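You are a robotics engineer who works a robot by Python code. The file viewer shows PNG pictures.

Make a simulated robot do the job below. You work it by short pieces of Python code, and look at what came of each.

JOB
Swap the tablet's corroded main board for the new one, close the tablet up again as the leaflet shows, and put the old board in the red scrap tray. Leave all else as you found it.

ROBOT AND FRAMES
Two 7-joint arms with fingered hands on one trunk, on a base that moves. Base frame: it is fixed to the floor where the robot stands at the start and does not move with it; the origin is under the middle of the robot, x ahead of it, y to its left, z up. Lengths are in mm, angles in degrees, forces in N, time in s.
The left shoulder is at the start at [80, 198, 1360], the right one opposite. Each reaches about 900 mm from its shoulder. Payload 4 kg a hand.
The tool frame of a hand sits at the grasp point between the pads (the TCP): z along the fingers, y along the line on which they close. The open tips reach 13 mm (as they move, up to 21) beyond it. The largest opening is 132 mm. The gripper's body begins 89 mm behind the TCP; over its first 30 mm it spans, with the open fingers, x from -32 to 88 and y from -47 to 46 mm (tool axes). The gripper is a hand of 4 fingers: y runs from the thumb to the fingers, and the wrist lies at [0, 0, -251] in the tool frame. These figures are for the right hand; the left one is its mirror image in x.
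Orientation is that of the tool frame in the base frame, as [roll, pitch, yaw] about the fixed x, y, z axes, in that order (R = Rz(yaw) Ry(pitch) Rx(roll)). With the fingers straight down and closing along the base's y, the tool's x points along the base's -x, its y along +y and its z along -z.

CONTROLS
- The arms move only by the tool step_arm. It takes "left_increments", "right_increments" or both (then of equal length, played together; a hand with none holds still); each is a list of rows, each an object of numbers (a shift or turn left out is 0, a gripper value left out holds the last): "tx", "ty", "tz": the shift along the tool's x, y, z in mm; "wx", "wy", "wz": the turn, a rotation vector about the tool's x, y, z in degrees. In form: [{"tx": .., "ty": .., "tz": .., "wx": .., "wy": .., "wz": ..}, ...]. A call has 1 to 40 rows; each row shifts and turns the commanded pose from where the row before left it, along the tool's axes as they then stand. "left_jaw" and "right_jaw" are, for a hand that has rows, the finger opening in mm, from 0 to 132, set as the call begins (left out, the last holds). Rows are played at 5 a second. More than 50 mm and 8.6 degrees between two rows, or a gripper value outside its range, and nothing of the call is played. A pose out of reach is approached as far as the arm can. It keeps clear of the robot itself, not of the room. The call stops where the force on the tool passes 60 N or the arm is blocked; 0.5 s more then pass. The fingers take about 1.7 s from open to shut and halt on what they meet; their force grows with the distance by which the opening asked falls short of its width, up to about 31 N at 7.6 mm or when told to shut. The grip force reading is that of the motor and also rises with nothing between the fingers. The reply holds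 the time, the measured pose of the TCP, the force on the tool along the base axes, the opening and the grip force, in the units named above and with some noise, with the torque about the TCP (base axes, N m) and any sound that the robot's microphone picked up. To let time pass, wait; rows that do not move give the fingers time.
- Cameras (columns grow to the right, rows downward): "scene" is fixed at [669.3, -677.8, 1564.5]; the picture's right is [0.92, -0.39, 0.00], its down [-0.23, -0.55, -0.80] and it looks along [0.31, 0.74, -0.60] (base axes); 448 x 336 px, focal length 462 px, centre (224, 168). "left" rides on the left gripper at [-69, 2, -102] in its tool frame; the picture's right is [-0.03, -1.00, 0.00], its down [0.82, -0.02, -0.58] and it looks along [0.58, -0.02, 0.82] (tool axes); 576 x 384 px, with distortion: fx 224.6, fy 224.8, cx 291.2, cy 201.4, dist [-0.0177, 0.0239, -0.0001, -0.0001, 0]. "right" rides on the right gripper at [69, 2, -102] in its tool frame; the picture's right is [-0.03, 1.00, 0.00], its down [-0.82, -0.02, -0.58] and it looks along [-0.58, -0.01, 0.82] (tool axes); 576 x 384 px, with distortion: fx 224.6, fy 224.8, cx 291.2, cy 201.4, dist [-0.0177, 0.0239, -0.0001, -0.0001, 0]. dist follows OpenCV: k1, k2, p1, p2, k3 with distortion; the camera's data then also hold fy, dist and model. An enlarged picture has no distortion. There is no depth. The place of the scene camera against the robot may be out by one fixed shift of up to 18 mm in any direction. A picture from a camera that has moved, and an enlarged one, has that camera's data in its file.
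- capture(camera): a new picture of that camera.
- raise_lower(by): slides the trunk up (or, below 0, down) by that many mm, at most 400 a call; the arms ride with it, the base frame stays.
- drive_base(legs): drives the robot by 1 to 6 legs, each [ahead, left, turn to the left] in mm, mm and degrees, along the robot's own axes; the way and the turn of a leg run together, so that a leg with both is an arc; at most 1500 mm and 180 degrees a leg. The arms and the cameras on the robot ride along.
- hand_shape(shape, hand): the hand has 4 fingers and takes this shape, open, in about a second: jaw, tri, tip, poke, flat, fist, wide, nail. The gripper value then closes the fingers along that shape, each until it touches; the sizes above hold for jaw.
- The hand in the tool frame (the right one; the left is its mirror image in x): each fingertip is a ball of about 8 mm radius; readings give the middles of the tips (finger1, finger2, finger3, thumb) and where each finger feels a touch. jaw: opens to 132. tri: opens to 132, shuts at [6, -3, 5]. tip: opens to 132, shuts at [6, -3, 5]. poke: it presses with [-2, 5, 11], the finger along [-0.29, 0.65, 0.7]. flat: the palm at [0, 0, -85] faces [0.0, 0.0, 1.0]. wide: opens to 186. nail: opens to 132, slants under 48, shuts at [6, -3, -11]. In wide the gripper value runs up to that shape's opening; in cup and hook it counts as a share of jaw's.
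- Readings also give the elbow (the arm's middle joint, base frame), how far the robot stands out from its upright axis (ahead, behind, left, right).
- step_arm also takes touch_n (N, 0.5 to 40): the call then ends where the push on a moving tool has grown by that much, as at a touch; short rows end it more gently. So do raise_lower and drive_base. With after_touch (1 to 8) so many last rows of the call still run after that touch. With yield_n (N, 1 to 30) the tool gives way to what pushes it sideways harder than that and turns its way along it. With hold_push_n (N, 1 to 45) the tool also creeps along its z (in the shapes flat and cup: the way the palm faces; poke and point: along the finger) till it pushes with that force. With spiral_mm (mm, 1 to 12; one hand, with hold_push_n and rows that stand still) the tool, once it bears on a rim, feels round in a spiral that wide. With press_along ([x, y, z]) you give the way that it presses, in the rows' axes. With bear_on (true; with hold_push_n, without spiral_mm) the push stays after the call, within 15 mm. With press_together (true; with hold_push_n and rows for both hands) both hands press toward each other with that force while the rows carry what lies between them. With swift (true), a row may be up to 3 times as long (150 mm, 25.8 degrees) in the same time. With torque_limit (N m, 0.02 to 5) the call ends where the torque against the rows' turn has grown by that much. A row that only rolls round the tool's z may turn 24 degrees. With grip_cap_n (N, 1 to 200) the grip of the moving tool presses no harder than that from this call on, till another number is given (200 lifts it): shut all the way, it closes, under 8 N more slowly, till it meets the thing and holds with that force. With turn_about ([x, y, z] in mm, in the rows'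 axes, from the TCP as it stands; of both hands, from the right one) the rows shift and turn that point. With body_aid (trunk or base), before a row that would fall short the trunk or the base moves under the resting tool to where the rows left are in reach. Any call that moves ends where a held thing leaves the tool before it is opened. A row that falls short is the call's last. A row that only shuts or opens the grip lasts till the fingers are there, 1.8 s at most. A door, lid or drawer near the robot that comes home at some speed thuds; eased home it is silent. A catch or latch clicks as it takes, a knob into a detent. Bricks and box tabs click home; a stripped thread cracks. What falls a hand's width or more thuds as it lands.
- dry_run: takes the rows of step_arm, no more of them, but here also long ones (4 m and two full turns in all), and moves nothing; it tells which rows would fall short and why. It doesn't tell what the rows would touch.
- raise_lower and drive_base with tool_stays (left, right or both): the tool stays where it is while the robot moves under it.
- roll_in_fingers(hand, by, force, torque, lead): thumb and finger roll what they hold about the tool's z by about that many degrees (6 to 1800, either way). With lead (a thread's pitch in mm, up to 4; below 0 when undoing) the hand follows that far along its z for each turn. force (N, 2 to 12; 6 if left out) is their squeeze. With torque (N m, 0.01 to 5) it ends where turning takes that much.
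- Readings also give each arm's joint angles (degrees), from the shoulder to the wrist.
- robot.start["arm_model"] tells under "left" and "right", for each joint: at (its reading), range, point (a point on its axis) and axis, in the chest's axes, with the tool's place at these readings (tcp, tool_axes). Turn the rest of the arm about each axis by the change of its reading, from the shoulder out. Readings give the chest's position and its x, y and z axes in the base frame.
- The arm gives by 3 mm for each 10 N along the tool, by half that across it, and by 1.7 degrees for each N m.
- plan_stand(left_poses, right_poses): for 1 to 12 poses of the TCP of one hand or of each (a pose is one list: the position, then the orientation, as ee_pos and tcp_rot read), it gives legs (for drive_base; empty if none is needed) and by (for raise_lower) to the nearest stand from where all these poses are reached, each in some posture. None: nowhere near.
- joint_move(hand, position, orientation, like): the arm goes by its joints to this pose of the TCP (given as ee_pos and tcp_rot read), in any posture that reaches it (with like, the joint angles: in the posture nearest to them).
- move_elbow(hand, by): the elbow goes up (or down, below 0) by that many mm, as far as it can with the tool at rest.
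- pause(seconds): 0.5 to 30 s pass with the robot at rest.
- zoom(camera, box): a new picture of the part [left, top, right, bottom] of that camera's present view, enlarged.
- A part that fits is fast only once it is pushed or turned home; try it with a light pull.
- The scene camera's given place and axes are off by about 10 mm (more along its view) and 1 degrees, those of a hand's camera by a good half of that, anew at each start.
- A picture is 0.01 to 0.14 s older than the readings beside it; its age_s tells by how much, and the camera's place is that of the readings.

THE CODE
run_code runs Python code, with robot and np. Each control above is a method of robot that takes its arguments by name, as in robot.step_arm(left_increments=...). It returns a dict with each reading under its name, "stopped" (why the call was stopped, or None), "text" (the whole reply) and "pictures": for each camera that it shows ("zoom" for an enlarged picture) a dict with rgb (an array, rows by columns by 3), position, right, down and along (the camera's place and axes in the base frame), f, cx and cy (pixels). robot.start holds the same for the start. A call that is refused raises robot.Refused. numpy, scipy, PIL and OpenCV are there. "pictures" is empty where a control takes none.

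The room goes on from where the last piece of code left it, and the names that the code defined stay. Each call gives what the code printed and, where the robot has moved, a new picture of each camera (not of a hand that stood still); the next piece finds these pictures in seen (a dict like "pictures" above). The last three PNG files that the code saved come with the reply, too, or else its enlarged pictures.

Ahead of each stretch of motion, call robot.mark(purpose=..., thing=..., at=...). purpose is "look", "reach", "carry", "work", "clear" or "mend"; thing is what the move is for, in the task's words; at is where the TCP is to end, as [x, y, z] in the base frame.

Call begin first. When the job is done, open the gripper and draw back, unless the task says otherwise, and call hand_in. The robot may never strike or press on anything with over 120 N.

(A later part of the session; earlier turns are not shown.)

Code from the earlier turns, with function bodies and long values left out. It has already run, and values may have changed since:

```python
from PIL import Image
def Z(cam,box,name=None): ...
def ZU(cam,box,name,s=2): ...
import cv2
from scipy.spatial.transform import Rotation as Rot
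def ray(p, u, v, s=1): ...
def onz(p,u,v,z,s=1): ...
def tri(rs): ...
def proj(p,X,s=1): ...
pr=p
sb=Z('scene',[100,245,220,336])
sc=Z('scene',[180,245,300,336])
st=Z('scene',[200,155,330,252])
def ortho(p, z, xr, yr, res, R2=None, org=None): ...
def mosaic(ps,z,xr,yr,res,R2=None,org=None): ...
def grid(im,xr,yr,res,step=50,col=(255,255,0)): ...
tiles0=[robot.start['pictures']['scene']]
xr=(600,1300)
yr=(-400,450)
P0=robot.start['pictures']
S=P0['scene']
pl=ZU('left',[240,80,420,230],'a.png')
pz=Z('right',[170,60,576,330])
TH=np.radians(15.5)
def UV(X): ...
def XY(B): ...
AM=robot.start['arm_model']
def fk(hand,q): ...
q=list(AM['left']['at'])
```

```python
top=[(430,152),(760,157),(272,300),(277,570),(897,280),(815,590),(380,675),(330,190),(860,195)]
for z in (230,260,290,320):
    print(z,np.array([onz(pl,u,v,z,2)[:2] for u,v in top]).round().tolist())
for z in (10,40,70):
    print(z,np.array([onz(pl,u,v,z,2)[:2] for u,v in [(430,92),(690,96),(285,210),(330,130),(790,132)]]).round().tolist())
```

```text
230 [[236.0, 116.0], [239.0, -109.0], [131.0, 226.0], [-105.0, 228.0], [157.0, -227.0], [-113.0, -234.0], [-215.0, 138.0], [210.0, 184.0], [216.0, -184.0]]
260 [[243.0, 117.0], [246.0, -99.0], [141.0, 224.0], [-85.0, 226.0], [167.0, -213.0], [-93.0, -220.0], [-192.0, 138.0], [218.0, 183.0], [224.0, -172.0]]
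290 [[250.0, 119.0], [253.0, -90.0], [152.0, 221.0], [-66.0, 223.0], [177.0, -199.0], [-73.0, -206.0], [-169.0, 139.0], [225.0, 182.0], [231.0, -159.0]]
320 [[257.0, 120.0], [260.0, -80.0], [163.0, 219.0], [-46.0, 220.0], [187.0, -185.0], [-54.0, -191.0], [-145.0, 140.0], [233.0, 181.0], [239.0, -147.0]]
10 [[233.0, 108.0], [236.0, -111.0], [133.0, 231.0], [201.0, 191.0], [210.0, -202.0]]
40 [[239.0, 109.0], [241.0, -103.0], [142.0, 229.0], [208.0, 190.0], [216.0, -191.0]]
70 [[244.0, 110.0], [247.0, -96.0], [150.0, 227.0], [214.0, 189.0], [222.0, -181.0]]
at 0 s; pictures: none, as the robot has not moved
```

```python
from scipy.optimize import least_squares
RNG=np.array(AM['left']['range'])
def ik(pos,R,q0,hand='left',marg=3):
    def f(q):
        p,Rq,_=fk(hand,q)
        return np.r_[p-pos,Rot.from_matrix(Rq@R.T).as_rotvec()*200,(q-q0)*0.0005]
    lo=RNG[:,0]+marg;hi=RNG[:,1]-marg
    s=least_squares(f,np.clip(q0,lo+.01,hi-.01),bounds=(lo,hi),max_nfev=60)
    return s.x,np.linalg.norm(s.fun[:6])
def Rz(a): return Rot.from_euler('z',a,degrees=True).as_matrix()
def Rdown(a):  # tool x along the direction a (deg), z down
    return Rz(a)@np.diag([1,-1,-1.])
T={'knob':(1062,-230,860),'cam':(1125,-335,838),'spk':(1120,-130,838),'spkHi':(1120,-130,900),'tray':(1090,-475,850),'new':(716,-76,843),'newHi':(716,-76,900),'covrest':(837,-136,865),'r1':(665,-270,843),'r1hi':(665,-270,890),'r2':(715,-191,843),'r2hi':(715,-191,890),'bat':(845,-450,843),'r3':(665,-470,843)}
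def test(c,h,zc,yaws=(90,)):
    for k,t in T.items():
        s=k.ljust(8)
        for a in yaws:
            pos=Rz(-h)@(np.array(t)-np.array([c[0],c[1],zc]));R=Rz(-h)@Rdown(a)
            best=None
            az=np.degrees(np.arctan2(pos[1]-197.5,pos[0]-79))
            for q7 in (-120,0,120):
                q0=np.array([az,-20,50,60,117,140,q7],float)
                q,e=ik(pos,R,q0)
                if best is None or e<best[1]: best=(q,e)
                if e<0.3:break
            s+=' | %5.1f %s'%(best[1],best[0].round().astype(int).tolist())
        print(s)
for zc in (1290,1340):
    print(zc);test((319,-180),-70,zc,(90,0,180))
ZU('right',[0,100,240,260],'a.png')
```

```text
1290
knob     |   0.0 [65, 31, 14, 63, 128, 138, 132] |   0.0 [65, 27, 22, 56, 130, 135, 44] |   0.0 [65, 22, 37, 43, 134, 128, -131]
cam      |   0.0 [56, 63, -4, 25, 149, 101, 163] |   0.0 [56, 63, -4, 24, 149, 101, 73] |   0.0 [56, 63, -2, 22, 149, 100, -107]
spk      |   0.0 [76, 48, 9, 34, 144, 112, 138] |   0.0 [76, 48, 9, 35, 143, 112, 48] |   0.0 [76, 46, 15, 29, 145, 110, -131]
spkHi    |   0.0 [76, 48, 9, 46, 133, 129, 128] |   0.0 [76, 46, 15, 41, 135, 127, 39] |   0.0 [76, 43, 24, 32, 137, 123, -138]
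tray     |  18.0 [43, 63, -12, 40, 146, 108, 169] |   6.0 [43, 73, -12, 19, 152, 94, 89] |   5.9 [43, 73, -12, 19, 152, 94, -91]
new      |   0.0 [101, -46, 48, 112, 118, 150, 87] |   0.0 [101, -49, 52, 109, 121, 146, 0] |   0.0 [101, -38, 36, 119, 110, 159, 169]
newHi    |   0.0 [101, -58, 69, 106, 108, 161, 77] |   0.0 [101, -58, 69, 106, 108, 161, -12] |   0.0 [101, -58, 69, 106, 108, 161, 167]
covrest  |   0.0 [79, -30, 55, 92, 108, 161, 99] |   0.0 [79, -31, 57, 90, 110, 159, 11] |   0.0 [79, -41, 74, 78, 123, 144, -156]
r1       |   0.0 [38, -41, 21, 136, 112, 157, 144] |   0.0 [38, -51, 36, 127, 121, 147, 63] |   0.0 [38, -54, 40, 125, 123, 144, -115]
r1hi     |   0.0 [38, -59, 52, 125, 108, 161, 140] |   0.0 [38, -59, 52, 125, 108, 161, 50] |   0.0 [38, -62, 55, 123, 113, 156, -125]
r2       |   0.0 [69, -43, 33, 126, 113, 156, 115] |   0.0 [69, -52, 46, 118, 122, 146, 33] |   0.0 [69, -56, 51, 114, 125, 142, -144]
r2hi     |   0.0 [69, -58, 59, 117, 108, 161, 110] |   0.0 [69, -59, 60, 116, 110, 159, 22] |   0.0 [69, -63, 64, 113, 116, 153, -153]
bat      |   0.0 [30, 5, 22, 90, 110, 159, 150] |   0.0 [30, -5, 41, 77, 119, 149, 69] |   0.0 [30, -10, 52, 68, 125, 142, -105]
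r3       |   0.0 [5, -42, 76, 72, 130, 134, -165] |   0.0 [5, -26, 48, 94, 114, 155, 89] |   0.0 [5, -31, 56, 88, 119, 149, -86]
1340
knob     |   0.0 [65, 30, 13, 56, 137, 123, 142] |   0.0 [65, 35, 2, 64, 136, 126, 50] |   0.0 [65, 24, 30, 41, 140, 118, -125]
cam      |   9.3 [56, 67, -12, 19, 155, 86, 169] |   9.3 [56, 67, -12, 19, 155, 86, 79] |   9.2 [56, 67, -12, 19, 155, 86, -101]
spk      |   0.0 [76, 56, -2, 25, 151, 96, 146] |   0.0 [76, 56, -2, 26, 151, 96, 56] |   0.0 [76, 56, 0, 23, 151, 95, -124]
spkHi    |   0.0 [76, 47, 11, 36, 142, 115, 136] |   0.0 [76, 48, 9, 38, 141, 116, 46] |   0.0 [76, 45, 17, 30, 143, 113, -132]
tray     |  22.9 [42, 75, -12, 5, 157, 74, -169] |  16.6 [43, 69, -12, 19, 155, 85, 93] |  16.6 [43, 69, -12, 19, 155, 85, -87]
new      |   0.0 [101, -38, 31, 114, 128, 137, 97] |   0.0 [101, -41, 37, 110, 130, 135, 9] |   0.0 [101, -54, 57, 97, 136, 124, -165]
newHi    |   0.0 [101, -47, 50, 111, 117, 152, 86] |   0.0 [101, -50, 54, 109, 120, 148, -1] |   0.0 [101, -41, 41, 117, 110, 159, 169]
covrest  |   0.0 [79, -20, 33, 101, 118, 150, 108] |   0.0 [79, -22, 37, 98, 119, 148, 20] |   0.0 [79, -36, 61, 81, 130, 134, -149]
r1       |   0.0 [38, -40, 15, 131, 130, 135, 162] |   0.0 [38, -49, 30, 122, 133, 130, 75] |   0.0 [38, -50, 31, 121, 134, 129, -104]
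r1hi     |   0.0 [38, -40, 19, 137, 113, 156, 145] |   0.0 [38, -51, 36, 127, 122, 145, 64] |   0.0 [38, -53, 39, 125, 123, 143, -115]
r2       |   0.0 [69, -39, 23, 123, 128, 137, 130] |   0.0 [69, -42, 28, 120, 130, 135, 41] |   0.0 [69, -48, 37, 115, 132, 131, -136]
r2hi     |   0.0 [69, -42, 31, 126, 114, 155, 115] |   0.0 [69, -52, 45, 117, 122, 145, 34] |   0.0 [69, -56, 51, 114, 126, 140, -143]
bat      |   0.0 [30, 12, 2, 96, 124, 143, 164] |   0.0 [30, -5, 37, 73, 131, 133, 81] |   0.0 [30, -8, 45, 67, 133, 130, -97]
r3       |   0.0 [5, -38, 65, 73, 136, 125, -159] |   0.0 [5, -21, 34, 96, 125, 141, 100] |   0.0 [5, -29, 49, 86, 131, 134, -75]
at 0 s; pictures: a.png
```

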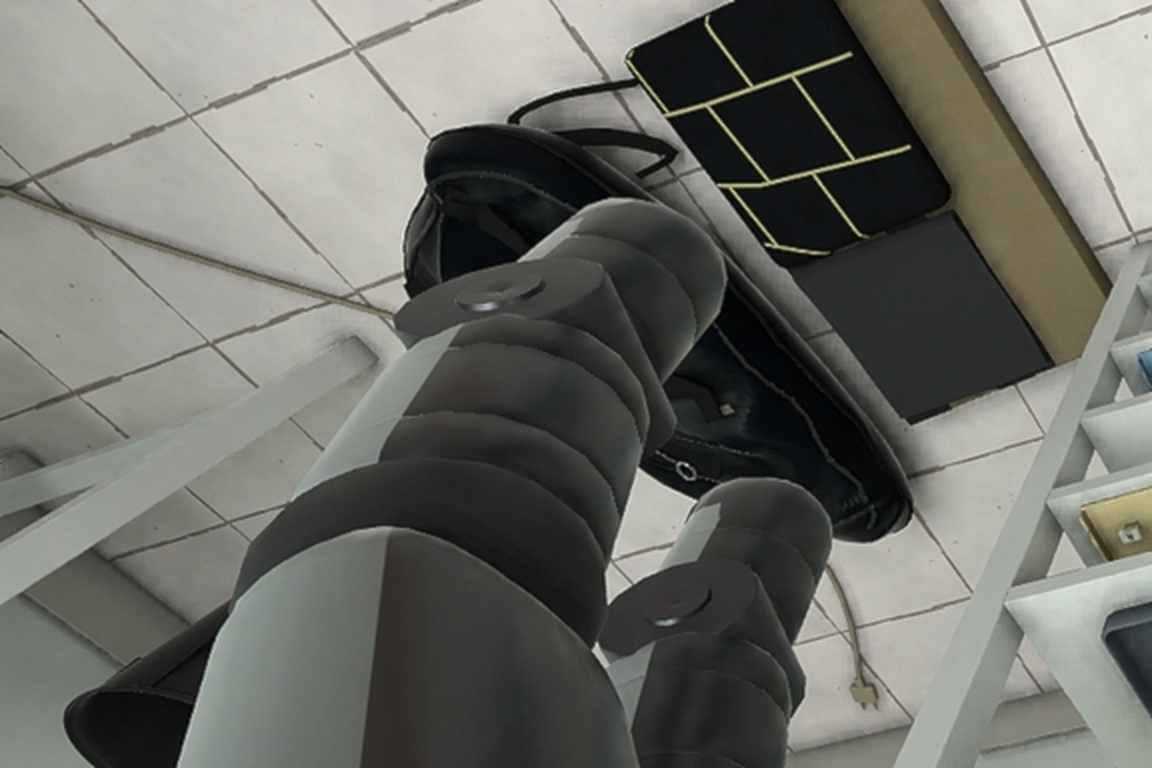

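```python
tgt=XY([319,-186]);hd=15.5-70
mid=XY([225,-186])
a=np.radians(hd)
cmd=(Rz(-hd/2)[:2,:2]@mid)/(np.sin(a/2)/(a/2))
print(tgt,mid,cmd)
robot.mark(purpose='reach',thing='tablet (stand at the bench)',at=XY([587,-467,950]).tolist())
r=robot.drive_base(legs=[[float(cmd[0]),float(cmd[1]),hd]])
print(r['text'])
x,y,h=r['robot x, y, heading']
d=Rz(-h)[:2,:2]@(tgt-np.array([x,y]))
print(d,h)
if np.linalg.norm(np.array([x,y])-mid)<30 and not r['stopped']:
    r=robot.drive_base(legs=[[float(d[0]),float(d[1]),float(hd-h)]])
    print(r['text'])
print(UV(r['robot x, y, heading'][:2]))
```

```text
[357.1  -93.99] [ 266.52 -119.11] [302.77  16.77]
time_s: 3.4
left_ee_pos: [592.0, -318.9, 949.4]
left_tcp_rot: [-179.9, -0.1, 125.2]
left_ft_force: [1.1, -1.0, 0.3]
left_ft_torque: [0.03, 0.0, -0.01]
left_grip_width: 131.9
left_grip_force: 0.0
left_shape: jaw
left_fingertips: [[-18.2, 74.1, 4.9], [18.2, 73.6, 5.4], [17.6, -73.8, 4.7], [-19.1, -74.2, 4.7]]
left_joint angles: [-8.6, -46.3, 72.6, 87.9, 116.9, 151.5, -144.5]
left_elbow: [458.4, -54.5, 1112.0]
right_ee_pos: [350.5, -493.9, 1017.4]
right_tcp_rot: [-180.0, 0.0, 125.1]
right_ft_force: [-0.4, 0.5, -0.3]
right_ft_torque: [-0.01, -0.02, 0.01]
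right_grip_width: 131.9
right_grip_force: 0.1
right_shape: jaw
right_fingertips: [[17.9, 74.5, 4.6], [-18.1, 74.4, 5.4], [-18.2, -74.1, 5.2], [17.5, -74.3, 4.9]]
right_joint angles: [-11.1, -54.2, 94.3, 77.9, 105.8, 163.9, 26.9]
right_elbow: [144.6, -294.7, 1158.3]
trunk travel left (down, up): [-770.0, 70.0]
robot x, y, heading: [256.7, -117.9, -54.8]
stands out: [451.0, 275.0, 276.0, 286.0]
chest position: [259.4, -118.0, 1360.8]
chest axes: [[0.5752, -0.818, -0.0014], [0.818, 0.5752, -0.0001], [0.0009, -0.0011, 1.0]]
[38.34 95.83] -54.8
time_s: 5.2
left_ee_pos: [694.3, -293.8, 949.0]
left_tcp_rot: [-179.9, -0.1, 125.4]
left_ft_force: [0.6, -1.0, 0.2]
left_ft_torque: [0.01, 0.03, -0.03]
left_grip_width: 131.9
left_grip_force: 0.0
left_shape: jaw
left_fingertips: [[-18.2, 74.1, 4.9], [18.2, 73.6, 5.4], [17.6, -73.8, 4.7], [-19.1, -74.2, 4.7]]
left_joint angles: [-8.5, -46.3, 72.6, 87.9, 117.0, 151.5, -144.5]
left_elbow: [559.6, -31.8, 1109.5]
right_ee_pos: [453.8, -470.5, 1017.6]
right_tcp_rot: [-179.9, -0.1, 125.4]
right_ft_force: [-0.3, 0.3, 0.6]
right_ft_torque: [-0.01, 0.03, 0.02]
right_grip_width: 131.9
right_grip_force: 0.0
right_shape: jaw
right_fingertips: [[17.9, 74.5, 4.6], [-18.1, 74.4, 5.4], [-18.2, -74.1, 5.2], [17.5, -74.3, 4.9]]
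right_joint angles: [-11.1, -54.2, 94.4, 77.9, 105.8, 163.9, 26.9]
right_elbow: [243.8, -273.8, 1157.0]
trunk travel left (down, up): [-770.0, 70.0]
robot x, y, heading: [357.4, -96.3, -54.5]
stands out: [451.0, 275.0, 278.0, 284.0]
chest position: [361.8, -94.8, 1360.2]
chest axes: [[0.5794, -0.815, -0.0016], [0.815, 0.5794, -0.0019], [0.0025, -0.0002, 1.0]]
[ 318.67 -188.31]
at 5 s; pictures: scene, right, left
```

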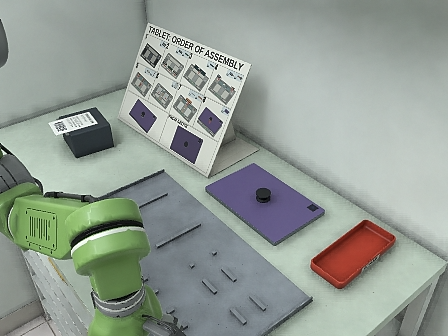

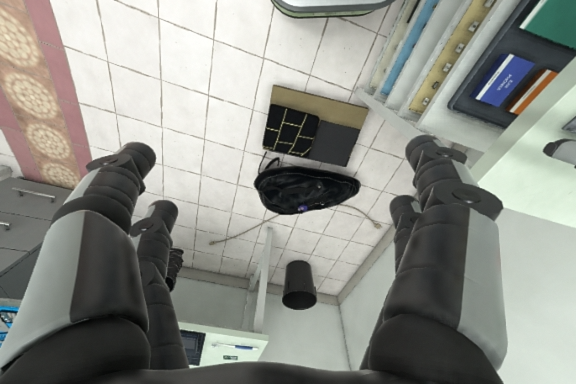

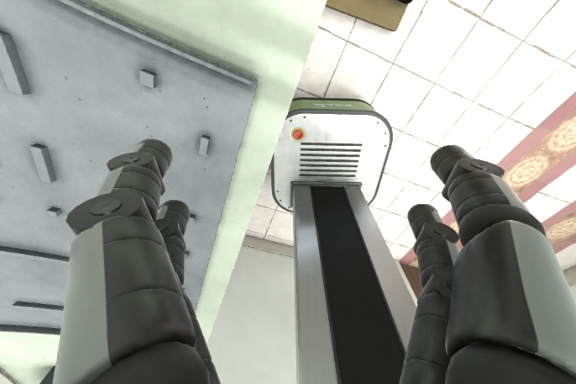

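```python
r1=robot.capture(camera='left'); print(r1.keys()); print(r1['text'])
for i in range(6):
    r1=robot.capture(camera='left'); p=r1['pictures']['left']; print(p['position'],p['along'].tolist(),r1.get('left_ee_pos'))
kn=ZU('scene',[240,178,288,214],'a.png')
kn.pop('rgb') if False else None
```

```text
dict_keys(['stopped', 'text', 'taken', 'pictures'])
taken
[ 736.2 -348.8 1051.1] [-0.3491, 0.4622, -0.8152] None
[ 736.2 -348.8 1051.1] [-0.3491, 0.4622, -0.8152] None
[ 736.2 -348.8 1051.1] [-0.3491, 0.4622, -0.8152] None
[ 736.2 -348.8 1051.1] [-0.3491, 0.4622, -0.8152] None
[ 736.2 -348.8 1051.1] [-0.3491, 0.4622, -0.8152] None
[ 736.2 -348.8 1051.1] [-0.3491, 0.4622, -0.8152] None
at 5 s; pictures: a.png
```

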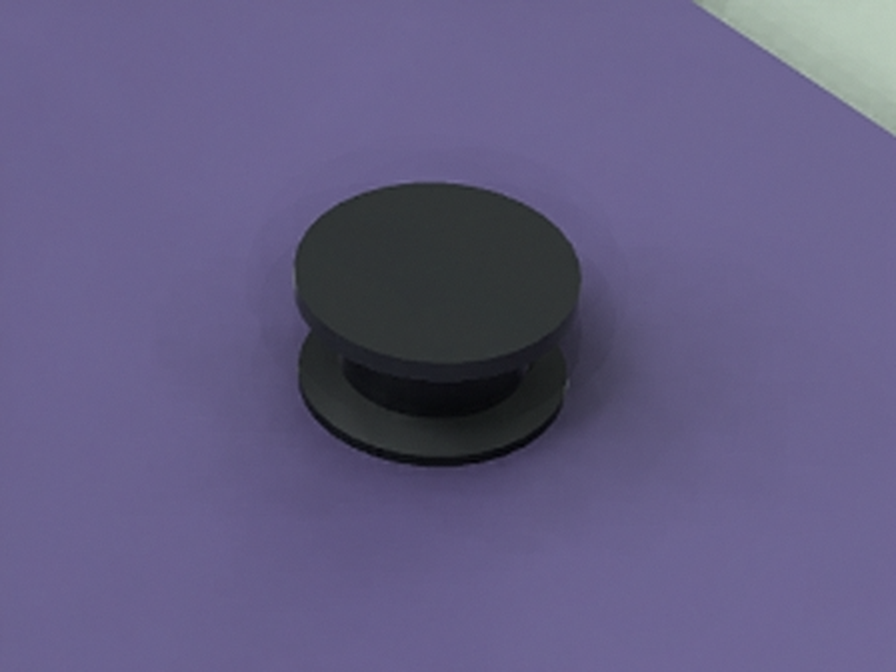

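```python
cs=[UV(onz(st,u,v,841,2)) for u,v in [(33,221),(369,54),(866,384),(514,608)]]
print(np.array(cs),np.mean(cs,0))
print('base',[UV(onz(kn,u,v,842,2)) for u,v in [(299,372),(568,385),(433,378)]])
for z in (856,859,862): print('top',z,[UV(onz(kn,u,v,z,2)) for u,v in [(295,268),(581,278),(438,272)]])
print('neck',[UV(onz(kn,u,v,843,2)) for u,v in [(343,368),(528,375)]])

RB=Rz(15.5)
def pose_of(r,h='left'):
    return RB.T@np.array(r[h+'_ee_pos']), RB.T@Rot.from_euler('xyz',r[h+'_tcp_rot'],degrees=True).as_matrix()
def yaw_of(R): return np.degrees(np.arctan2(R[1,0],R[0,0]))%360
class St: pass
G=St(); G.p,G.R=pose_of(r); G.last=r; G.log=[]
def rows_from(poses,p0,R0):
    rows=[]
    for p,R in poses:
        t=R0.T@(p-p0); w=Rot.from_matrix(R0.T@R).as_rotvec(degrees=True)
        rows.append(dict(tx=float(t[0]),ty=float(t[1]),tz=float(t[2]),wx=float(w[0]),wy=float(w[1]),wz=float(w[2])))
        p0,R0=p,R
    return rows
def path(pts,R1=None,v=35,w=8,rot=(0,1),turn=None,rnd=25,ease=True):
    # polyline with rounded corners from the commanded pose; turn = yaw change (deg about +Z)
    P=[G.p.copy()]+[np.array(q,float) for q in pts]
    D=[P[0]]
    for i in range(1,len(P)-1):
        a,b,c=P[i-1],P[i],P[i+1]
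        la,lc=np.linalg.norm(b-a),np.linalg.norm(c-b)
        if la<1e-6 or lc<1e-6: continue
        d=min(rnd,la/2,lc/2)
        s=b+(a-b)/la*d;e=b+(c-b)/lc*d
        for t in np.linspace(0,1,9): D.append((1-t)**2*s+2*t*(1-t)*b+t*t*e)
    D.append(P[-1]);D=np.array(D)
    L=np.r_[0,np.cumsum(np.linalg.norm(np.diff(D,axis=0),axis=1))]
    if R1 is None: R1=G.R
    if turn is None: turn=(yaw_of(R1)-yaw_of(G.R)+180)%360-180
    res=Rot.from_matrix((Rz(turn)@G.R).T@R1).as_rotvec()
    ang=abs(turn)+np.degrees(np.linalg.norm(res))
    k=1.3 if ease else 1
    n=int(max(1,np.ceil(k*L[-1]/v),np.ceil(k*ang/w/(rot[1]-rot[0]))))
    out=[]
    for i in range(1,n+1):
        t=i/n
        if ease and n>3:
            e=0.22; s=(t*t/(2*e) if t<e else (1-e-(1-t)**2/(2*e) if t>1-e else t-e/2))/(1-e)
        else: s=t
        p=np.array([np.interp(s*L[-1],L,D[:,j]) for j in range(3)]) if L[-1]>0 else D[-1]
        u=np.clip((s-rot[0])/(rot[1]-rot[0]),0,1)
        out.append((p,Rz(turn*u)@G.R@Rot.from_rotvec(res*u).as_matrix()))
    return out
def show(r):
    p,R=pose_of(r)
    e=Rot.from_matrix(R@G.R.T).as_rotvec(degrees=True)
    print('t',r['time_s'],'stop:',r['stopped'],'| pos',p,'err',p-G.p,'yaw %.1f'%yaw_of(R),'rerr',e,'| F',RB.T@np.array(r['left_ft_force']),'T',RB.T@np.array(r['left_ft_torque']),'| w',r['left_grip_width'],'gf',r['left_grip_force'])
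    for l in r['text'].split('\n'):
        k=l.split(':')[0]
        if k not in robot.start and not k.startswith('right_'): print('   ',l)
def play(poses,jaw=None,still=0,quiet=False,**kw):
    poses=list(poses)
    poses+= [poses[-1] if poses else (G.p,G.R)]*still
    rows=rows_from(poses,G.p,G.R)
    if jaw is not None: kw['left_jaw']=float(jaw)
    r=robot.step_arm(left_increments=rows,**kw)
    G.last=r
    if r['stopped'] or 'hold_push_n' in kw or 'yield_n' in kw: G.p=pose_of(r)[0]; G.R=poses[-1][1] if not r['stopped'] else G.R
    else: G.p,G.R=poses[-1][0].copy(),poses[-1][1].copy()
    G.log.append(r)
    if not quiet: show(r)
    return r
def dry(poses):
    print(len(poses),robot.dry_run(left_increments=rows_from(poses,G.p,G.R))['text'])
def mark(purpose,thing,at): robot.mark(purpose=purpose,thing=thing,at=[float(x) for x in XY(at)])
print(G.p,yaw_of(G.R))
ps=path([(760,-400,960),(1062,-230,925)],Rdown(270),turn=160,rnd=100,w=8.4)
dry(ps)
```

```text
[[ 980.74 -105.75  841.  ]
 [1143.14 -104.47  841.  ]
 [1149.12 -351.37  841.  ]
 [ 984.06 -352.92  841.  ]] [1064.27 -228.63  841.  ]
base [array([1051.18, -217.55,  842.  ]), array([1076.55, -241.03,  842.  ]), array([1063.89, -229.19,  842.  ])]
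top 856 [array([1053.06, -213.8 ,  856.  ]), array([1080.4 , -238.11,  856.  ]), array([1066.88, -225.82,  856.  ])]
top 859 [array([1050.56, -216.42,  859.  ]), array([1077.79, -240.63,  859.  ]), array([1064.32, -228.38,  859.  ])]
top 862 [array([1048.07, -219.03,  862.  ]), array([1075.18, -243.14,  862.  ]), array([1061.77, -230.95,  862.  ])]
neck [array([1055.33, -221.34,  843.  ]), array([1073.03, -237.19,  843.  ])]
[ 590.53 -468.66  949.  ] 109.90000000000002
25 left hand would fall short: row 6, 7, 8, 9, 10, 11, 12, 13, 14, 15, 16 (row 6: the arm would meet the robot's body; short by 18.0 mm and 5.0 degrees; another posture of the arm reaches the last pose; with body_aid the robot looks for a place from which the rows are in reach)
left fingertips at the last pose, as now bent (base frame): [[1006.0, 61.0, 922.0], [1016.0, 26.0, 922.0], [1158.0, 66.0, 922.0], [1149.0, 100.0, 922.0]]
at 5 s; pictures: scene
```

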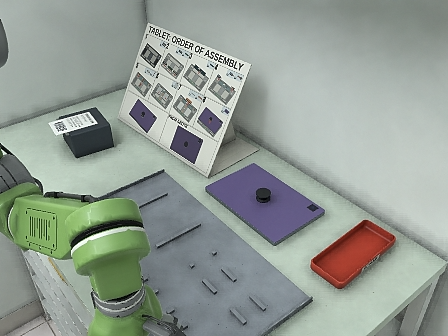

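```python
for via,rot in [((800,-470,945),(0,1)),((850,-460,945),(0,1)),((760,-400,945),(0.3,1)),((900,-450,940),(0,1))]:
    ps=path([via,(1062,-230,925)],Rdown(270),turn=160,rnd=150,w=8.4,rot=rot)
    print(via);dry(ps)
```

```text
(800, -470, 945)
25 every row is in reach
left fingertips at the last pose, as now bent (base frame): [[1006.0, 61.0, 922.0], [1016.0, 26.0, 922.0], [1158.0, 66.0, 922.0], [1149.0, 100.0, 922.0]]
(850, -460, 945)
25 every row is in reach
left fingertips at the last pose, as now bent (base frame): [[1006.0, 60.0, 921.0], [1016.0, 26.0, 921.0], [1158.0, 65.0, 922.0], [1149.0, 100.0, 922.0]]
(760, -400, 945)
36 left hand would fall short: row 8, 9, 10, 11, 12, 13, 14, 15, 16, 17, 18, 19, 20, 21, 22, 23, 24 (row 8: the arm would meet the robot's body; short by 4.0 mm and 0.0 degrees; another posture of the arm reaches the last pose; with body_aid the robot looks for a place from which the rows are in reach)
left fingertips at the last pose, as now bent (base frame): [[1006.0, 61.0, 921.0], [1016.0, 26.0, 921.0], [1158.0, 66.0, 921.0], [1149.0, 101.0, 921.0]]
(900, -450, 940)
25 every row is in reach
left fingertips at the last pose, as now bent (base frame): [[1006.0, 61.0, 922.0], [1016.0, 26.0, 922.0], [1158.0, 66.0, 922.0], [1149.0, 100.0, 922.0]]
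at 5 s; pictures: scene
```

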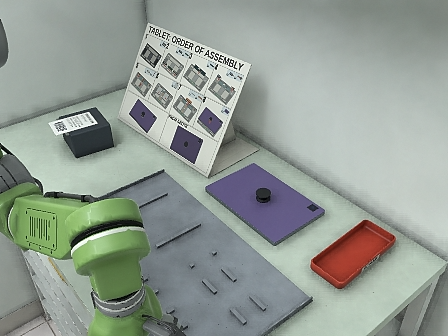

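```python
VIEWS={}
def toUV(p):
    q=dict(p)
    for k in ('position','right','down','along'): q[k]=RB.T@np.array(p[k],float)
    return q
def snap(name,boxes=(),cam='left'):
    full=toUV(robot.capture(camera=cam)['pictures'][cam])
    zs=[toUV(Z(cam,list(map(int,b)))) for b in boxes]
    VIEWS[name]=dict(full=full,z=zs,r=G.last,cmd=(G.p.copy(),G.R.copy()))
    return VIEWS[name]
def save(im,name,s=1):
    if isinstance(im,dict): im=im['rgb']
    if s!=1: im=cv2.resize(im,None,fx=s,fy=s,interpolation=cv2.INTER_CUBIC)
    Image.fromarray(im).save(name)
snap('v0',[(0,0,288,192),(0,120,288,312),(90,40,282,168)])
ps=path([(830,-465,945),(1064,-229,915)],Rdown(270),turn=160.1,rnd=150,w=8.4)
mark('reach','tablet cover knob',(1064,-229,915))
r=play(ps,jaw=70,still=1)
print(r['left_fingertips'],r['left_joint angles'],r['chest position'])
v=snap('v1',[(144,96,432,288)])
save(v['full'],'a.png',2);save(v['z'][0],'b.png',2)
```

```text
t 11.3 stop: None | pos [1063.55 -228.74  917.4 ] err [-0.45  0.26  2.4 ] yaw 269.9 rerr [-0.2  0.2 -0.1] | F [0.54 0.06 0.8 ] T [-0.01  0.    0.02] | w 68.8 gf 0.1
    left joints allow a turn about the tool's z of: [130.0, -220.0]
[[-18.1, 41.7, 4.9], [17.7, 43.1, 4.8], [18.2, -43.1, 4.6], [-18.1, -43.5, 4.4]] [66.6, 25.4, 24.9, 53.0, 133.0, 130.1, -43.6] [360.4, -93.5, 1364.6]
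at 11 s; pictures: scene, left, a.png, b.png
```

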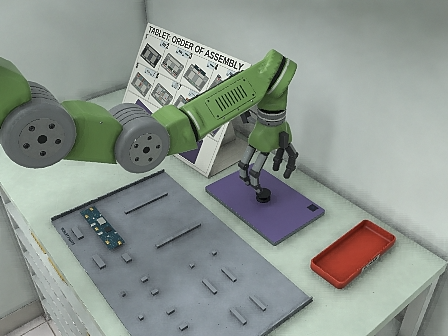

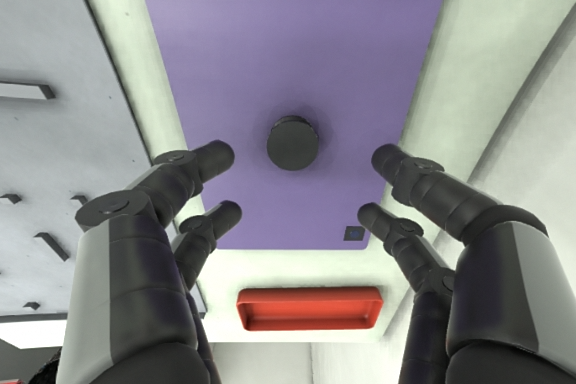

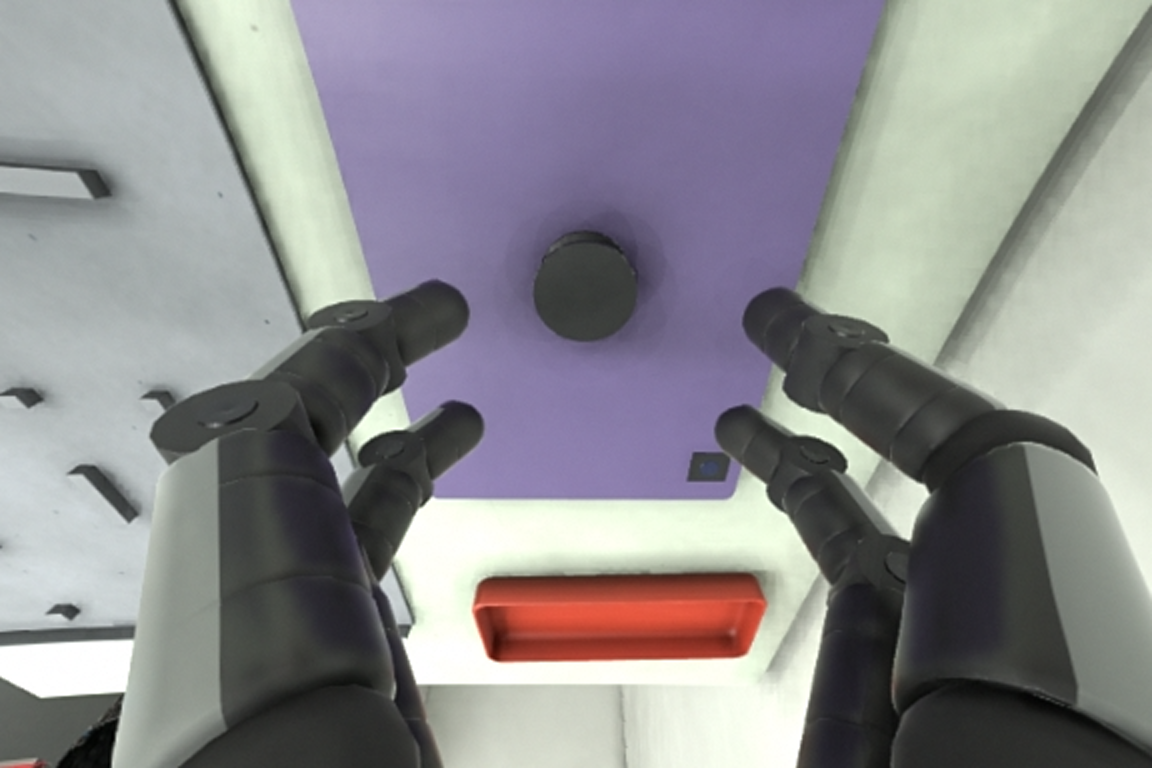

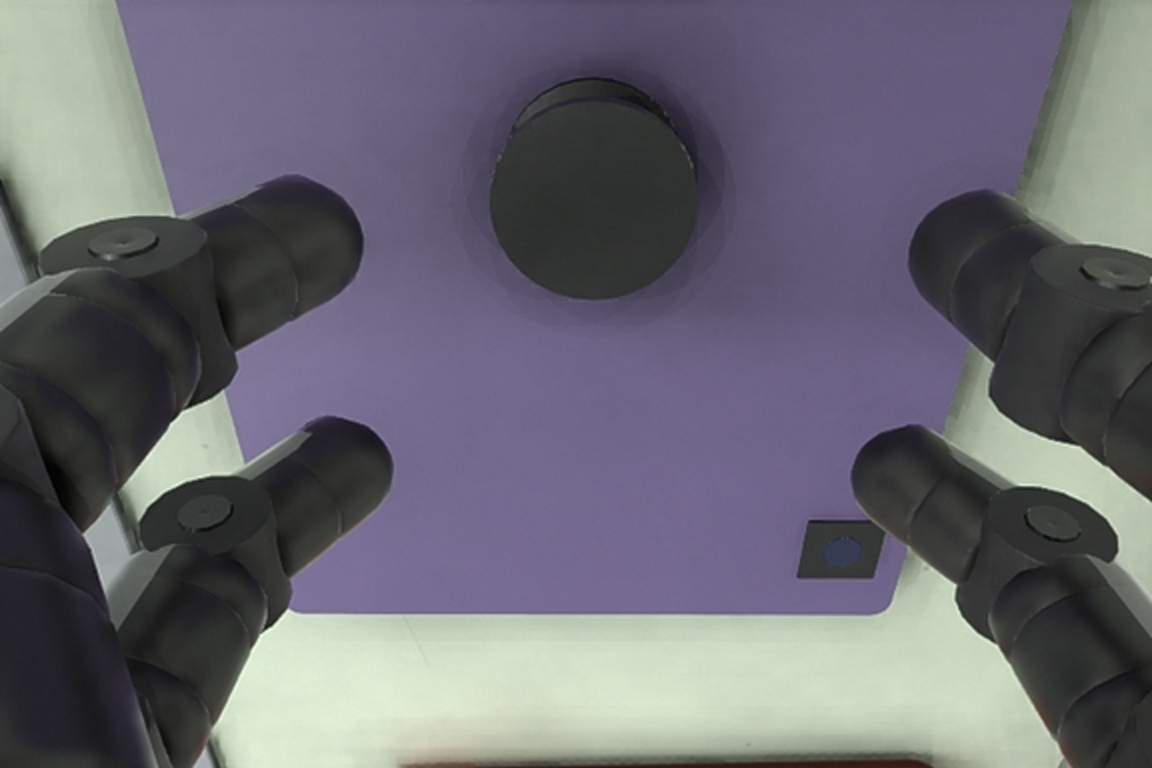

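```python
def tips(r):
    p,R=pose_of(r); return np.array(r['left_fingertips'])@R.T+p
def draw(p,X,s=2,rad=None,im=None,col=(255,0,0)):
    if im is None: im=cv2.resize(p['rgb'],None,fx=s,fy=s,interpolation=cv2.INTER_CUBIC)
    for x in np.atleast_2d(X):
        u=proj(p,x,s)-0.5
        cv2.drawMarker(im,tuple(np.round(u).astype(int).tolist()),col,cv2.MARKER_CROSS,9,1)
        if rad: cv2.circle(im,tuple(np.round(u).astype(int).tolist()),int(round(rad*p['f']*s/((x-p['position'])@p['along']))),col,1)
    return im
z1=VIEWS['v1']['z'][0]
print([proj(z1,x,2) for x in tips(G.last)])
save(draw(z1,tips(G.last),2,8),'a.png')
s1=toUV(Z('scene',[230,150,306,207]))
print([proj(s1,x,2) for x in tips(G.last)])
save(draw(s1,tips(G.last),2,8),'b.png')
for z in (853,856,859): print(onz(z1,594,199,z,2),np.linalg.norm(onz(z1,490,199,z,2)-onz(z1,698,199,z,2)))
```

```text
[array([270.31, 261.76]), array([303.08, 478.15]), array([866.13, 492.4 ]), array([926.25, 278.4 ])]
[array([184.9 , 331.29]), array([301.86, 424.05]), array([629.82, 255.33]), array([505.23, 169.19])]
[1064.24 -224.44  853.  ] 40.158779579547
[1064.2  -223.26  856.  ] 39.43258103380485
[1064.16 -222.09  859.  ] 38.70638248806246
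at 11 s; pictures: a.png, b.png
```

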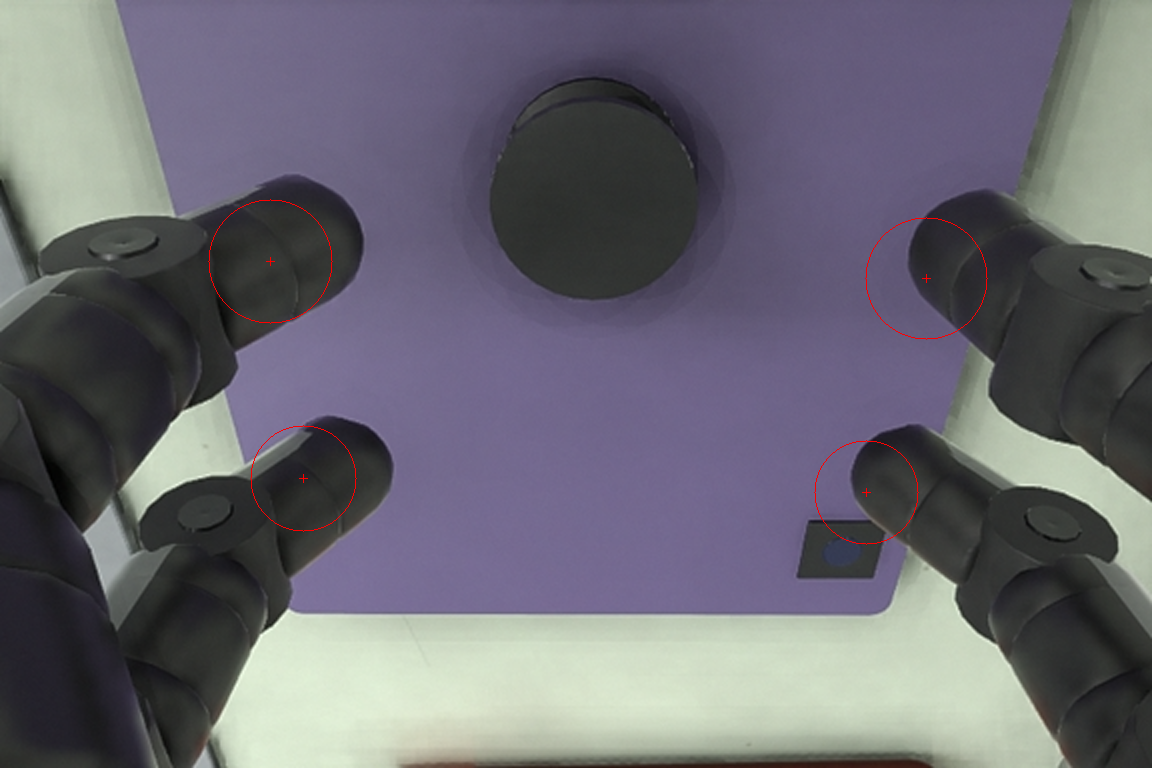

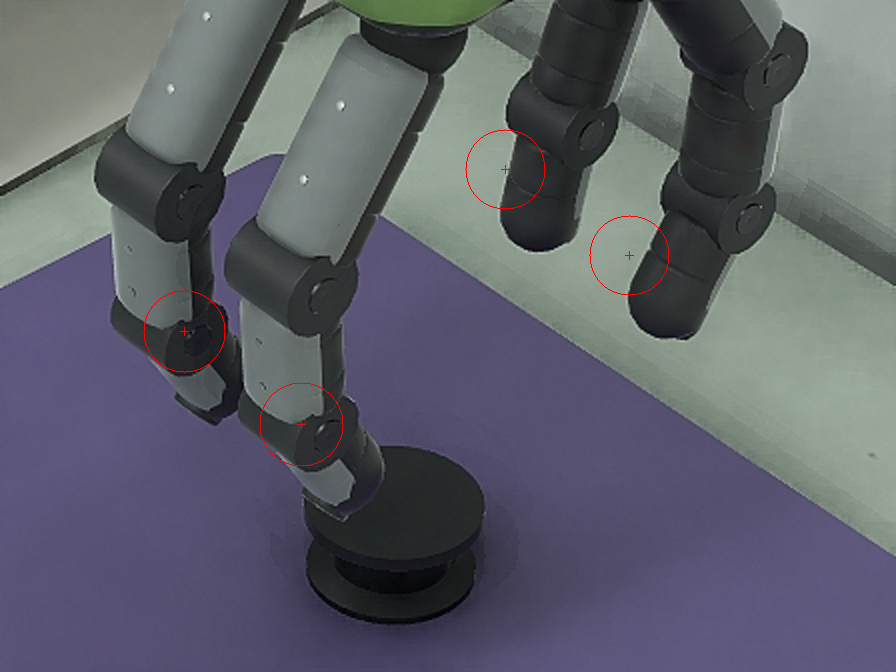

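```python
v=snap('v1b',[(0,40,192,168),(0,170,192,298),(200,200,392,340)])
save(VIEWS['v0']['z'][0],'a.png',2);save(VIEWS['v0']['z'][1],'b.png',2)
save(np.vstack([v['z'][0]['rgb'],v['z'][1]['rgb']]),'c.png',1.5)
```

```text
at 11 s; pictures: a.png, b.png, c.png
```

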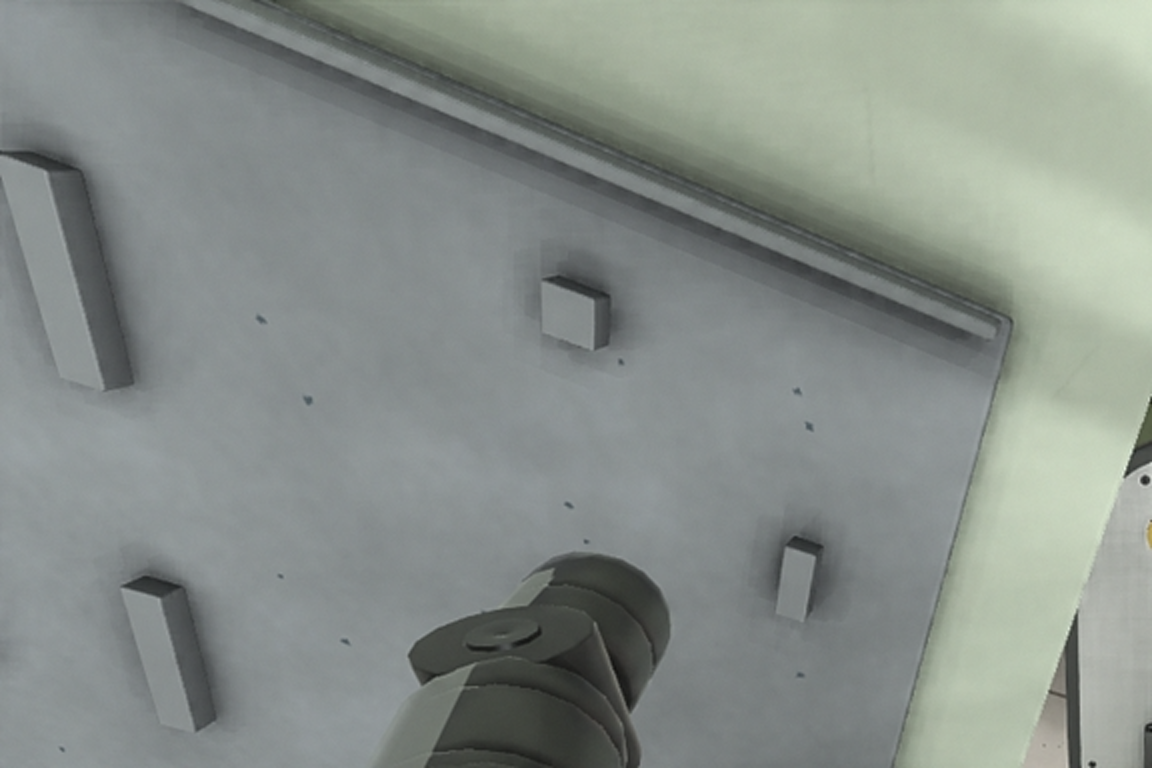

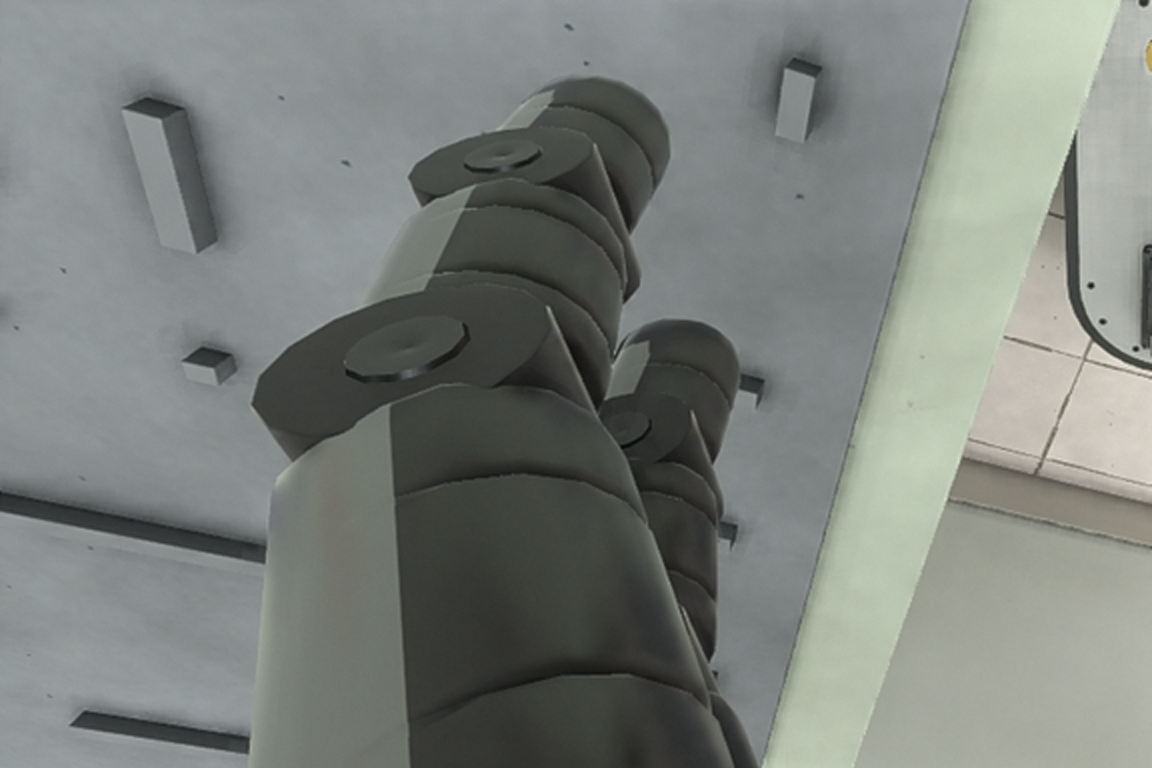

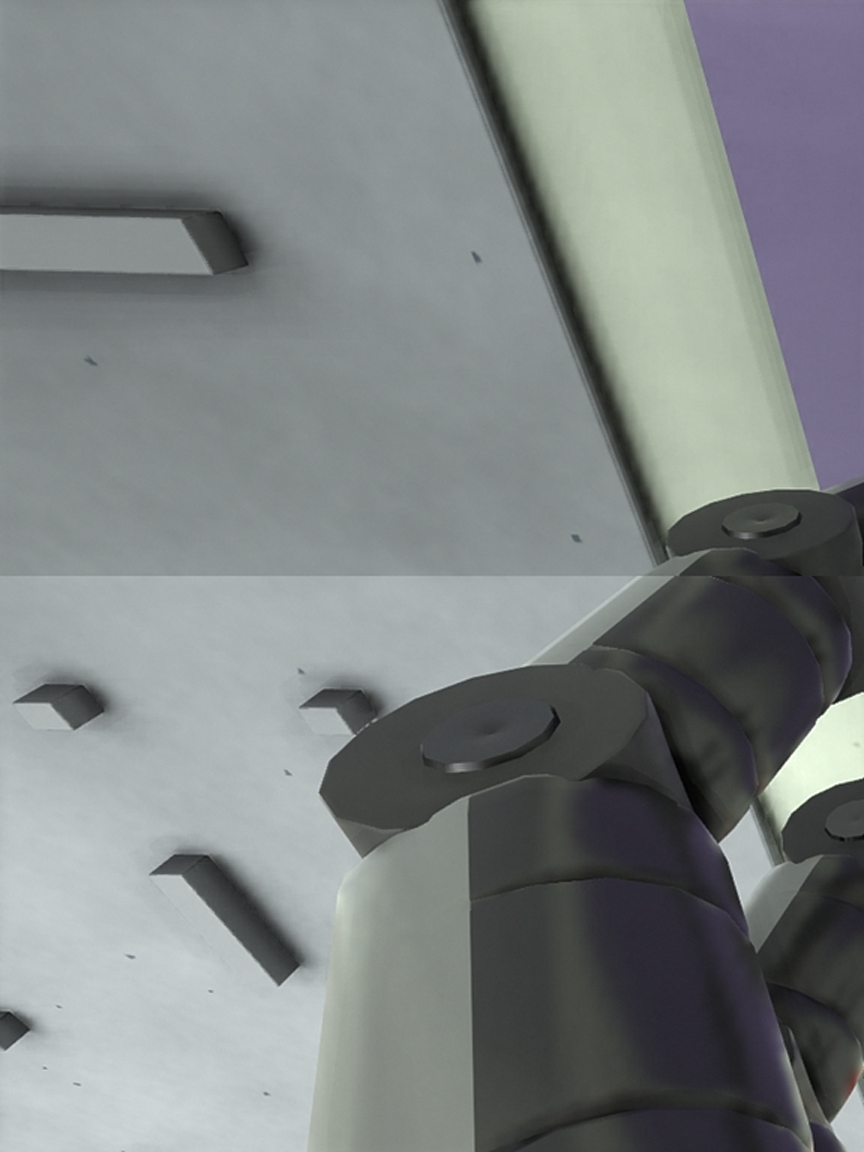

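```python
SC=toUV(sc);STt=toUV(st);KN=toUV(kn);SB=toUV(sb)
def corr(p,c):
    q=dict(p);M=np.stack([p['right'],p['down'],p['along']],1)
    q['position']=p['position']+M@c[:3]
    M=M@Rot.from_rotvec(np.radians(c[3:6])).as_matrix()
    q['right'],q['down'],q['along']=M.T
    return q
OBS=[] # (name, cam, viewkey, pic, u, v, s)
def ob(cam,key,p,s,d):
    for n,(u,v) in d.items(): OBS.append((n,cam,key,p,u,v,s))
a0,a1=VIEWS['v0']['z'][:2]; b0,b1=VIEWS['v1b']['z'][:2]
ob('S','S',SC,2,{'nl--':(258,354),'nl-+':(167,260),'nl++':(190,247),'nl+-':(280,340),'nr-+':(372,474),'nr++':(396,458),'nr--':(474,579),'cn':(93,146),'s1':(346,610),'s2':(290,587),'s3':(215,440),'s4':(145,430),'s5':(231,149),'s6':(223,63),'fl++':(331,160),'fl+-':(422,250)})
ob('H','v0',a0,2,{'nr--':(47,170),'nr-+':(103,391),'nr++':(60,376),'nl+-':(122,587),'nl--':(159,597),'nl-+':(195,732),'nl++':(161,722),'s1':(261,319),'s2':(308,400),'s3':(280,576),'s4':(345,641)})
ob('H','v0',a1,2,{'cn':(199,374)})
ob('H','v1',b1,1.5,{'cn':(44,140),'fl++':(182,299),'fl+-':(280,409),'s5':(287,196),'s6':(300,95),'s4':(130,381),'s3':(210,415)})
ob('H','v1',z1,2,{'knob':(594,199),'w-+':(808,521),'w--':(797,578),'w+-':(874,578)})
ob('S','S',KN,2,{'knob':(438,272)})
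ob('S','S',STt,2,{'w-+':(735,362),'w--':(779,393),'w+-':(819,367)})
TIP=[] # (cam,key,pic,u,v,s,X)
t1=tips(VIEWS['v1']['r'])
for i,uv in enumerate([(302,237),(340,468),(903,476),(969,249)]): TIP.append(('H','v1',z1,*uv,2,t1[i]))
for i,uv in [(1,(340,476)),(2,(667,301)),(3,(540,212))]: TIP.append(('S','S',s1,*uv,2,t1[i]))
t0=tips(VIEWS['v0']['r'])
TIP.append(('H','v0',a1,596,148,2,t0[0]));TIP.append(('H','v0',a1,681,374,2,t0[1]))
CAL={'H':np.zeros(6),'S':np.zeros(6)}
def solve(verbose=True):
    names=sorted({o[0] for o in OBS if sum(q[0]==o[0] for q in OBS)>1}); keys=sorted({o[2] for o in OBS if o[1]=='H'})
    X0=[tri([ray(corr(o[3],CAL[o[1]]),o[4],o[5],o[6]) for o in OBS if o[0]==n])[0] for n in names]
    def un(x): return {'H':x[:6],'S':x[6:12]},dict(zip(keys,x[12:12+6*len(keys)].reshape(-1,6))),dict(zip(names,x[12+6*len(keys):].reshape(-1,3)))
    def f(x,lab=None):
        C,K,P=un(x);r=[]
        for n,cam,key,p,u,v,s in OBS:
            if n not in P: continue
            q=corr(p,C[cam]+(K[key] if cam=='H' else 0)); d=(P[n]-q['position'])@q['along']
            e=(proj(q,P[n],s)-(u,v))/s/q['f']*d; r+=list(e/0.3)
            if lab is not None: lab.append((n,key,e))
        for cam,key,p,u,v,s,X in TIP:
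            q=corr(p,C[cam]); d=(X-q['position'])@q['along']
            e=(proj(q,X,s)-(u,v))/s/q['f']*d; r+=list(e/0.6)
            if lab is not None: lab.append(('tip',key,e))
        r+=list(C['H']/[4,4,4,.6,.6,.6])+list(C['S']/[10,10,15,1,1,1])
        for k in keys: r+=list(K[k]/[.5,.5,.5,.1,.1,.1])
        return np.array(r)
    x0=np.r_[CAL['H'],CAL['S'],np.zeros(6*len(keys)),np.ravel(X0)]
    s=least_squares(f,x0,loss='soft_l1',f_scale=2)
    C,K,P=un(s.x);lab=[];f(s.x,lab)
    CAL.update({k:v.copy() for k,v in C.items()})
    if verbose:
        print(C,K); print([(n,k,e.round(1).tolist()) for n,k,e in lab if np.linalg.norm(e)>0.6 or n=='tip'])
        for n in P: print(n,P[n])
    return P,K
PT,KV=solve()
```

```text
{'H': array([-5.05,  2.  ,  2.85, -0.11,  0.13,  0.39]), 'S': array([-5.3 , 16.18, 15.53,  1.35, -0.02,  0.04])} {'v0': array([-0.14,  0.12,  0.26,  0.  ,  0.02,  0.01]), 'v1': array([ 0.37,  0.68, -0.17, -0.07,  0.01, -0.08])}
[('s3', 'S', [0.6, -0.1]), ('fl++', 'S', [-29.7, -0.2]), ('fl+-', 'S', [-30.7, -0.1]), ('fl++', 'v1', [0.5, 0.4]), ('fl+-', 'v1', [0.5, 0.4]), ('tip', 'v1', [-0.4, 0.6]), ('tip', 'v1', [-1.7, -0.3]), ('tip', 'v1', [0.1, 0.1]), ('tip', 'v1', [0.2, 0.7]), ('tip', 'S', [-0.3, -1.4]), ('tip', 'S', [0.5, -0.1]), ('tip', 'S', [0.4, 0.6]), ('tip', 'v0', [0.3, -1.6]), ('tip', 'v0', [0.4, -1.7])]
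cn [ 808.34 -286.86  851.49]
fl++ [ 826.   -320.48  862.89]
fl+- [ 825.04 -357.62  861.58]
knob [1059.98 -221.85  870.06]
nl++ [ 807.61 -332.22  852.18]
nl+- [ 806.72 -371.35  853.21]
nl-+ [ 800.29 -331.97  852.2 ]
nl-- [ 799.8  -371.25  852.91]
nr++ [ 806.14 -418.61  854.32]
nr-+ [ 798.2  -418.99  855.13]
nr-- [ 798.16 -457.32  854.98]
s1 [ 772.   -441.66  848.71]
s2 [ 765.82 -428.07  848.21]
s3 [ 779.77 -380.7   844.52]
s4 [ 767.62 -367.52  844.64]
s5 [ 840.78 -306.15  844.63]
s6 [ 858.29 -279.32  844.8 ]
w+- [1134.83 -328.58  854.17]
w-+ [1114.72 -309.42  854.19]
w-- [1114.98 -329.11  853.93]
at 11 s; pictures: none, as the robot has not moved
```

```python
OBS[:]=[((o[0].replace('fl','nl'),)+o[1:]) if (o[2]=='v1' and o[0].startswith('fl')) else o for o in OBS]
PT,KV=solve()
```

```text
{'H': array([-6.08,  1.26,  2.37, -0.4 ,  0.53,  0.72]), 'S': array([ 0.83,  1.12,  5.99,  0.53, -0.39, -0.02])} {'v0': array([-0.03,  0.16,  0.12, -0.02,  0.02, -0.02]), 'v1': array([ 0.17,  0.16, -0.33, -0.03,  0.01, -0.02])}
[('tip', 'v1', [-0.2, 1.0]), ('tip', 'v1', [-1.4, -0.0]), ('tip', 'v1', [-0.1, -0.2]), ('tip', 'v1', [0.1, 0.8]), ('tip', 'S', [-0.6, -1.2]), ('tip', 'S', [0.1, -0.1]), ('tip', 'S', [0.4, 0.3]), ('tip', 'v0', [0.3, -1.0]), ('tip', 'v0', [0.6, -1.3])]
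cn [ 808.47 -285.78  849.33]
knob [1060.14 -221.6   868.92]
nl++ [ 808.45 -330.77  849.2 ]
nl+- [ 808.7  -369.4   848.89]
nl-+ [ 801.15 -330.47  849.17]
nl-- [ 801.6  -369.35  848.73]
nr++ [ 809.3  -416.56  848.64]
nr-+ [ 801.2  -416.96  849.54]
nr-- [ 801.87 -455.69  848.59]
s1 [ 774.96 -439.76  842.39]
s2 [ 768.37 -426.06  842.29]
s3 [ 779.8  -380.08  842.38]
s4 [ 767.69 -366.73  842.37]
s5 [ 840.93 -305.34  842.81]
s6 [ 858.38 -278.48  842.98]
w+- [1135.62 -329.6   853.75]
w-+ [1115.39 -310.21  853.56]
w-- [1115.66 -330.08  853.46]
at 11 s; pictures: none, as the robot has not moved
```

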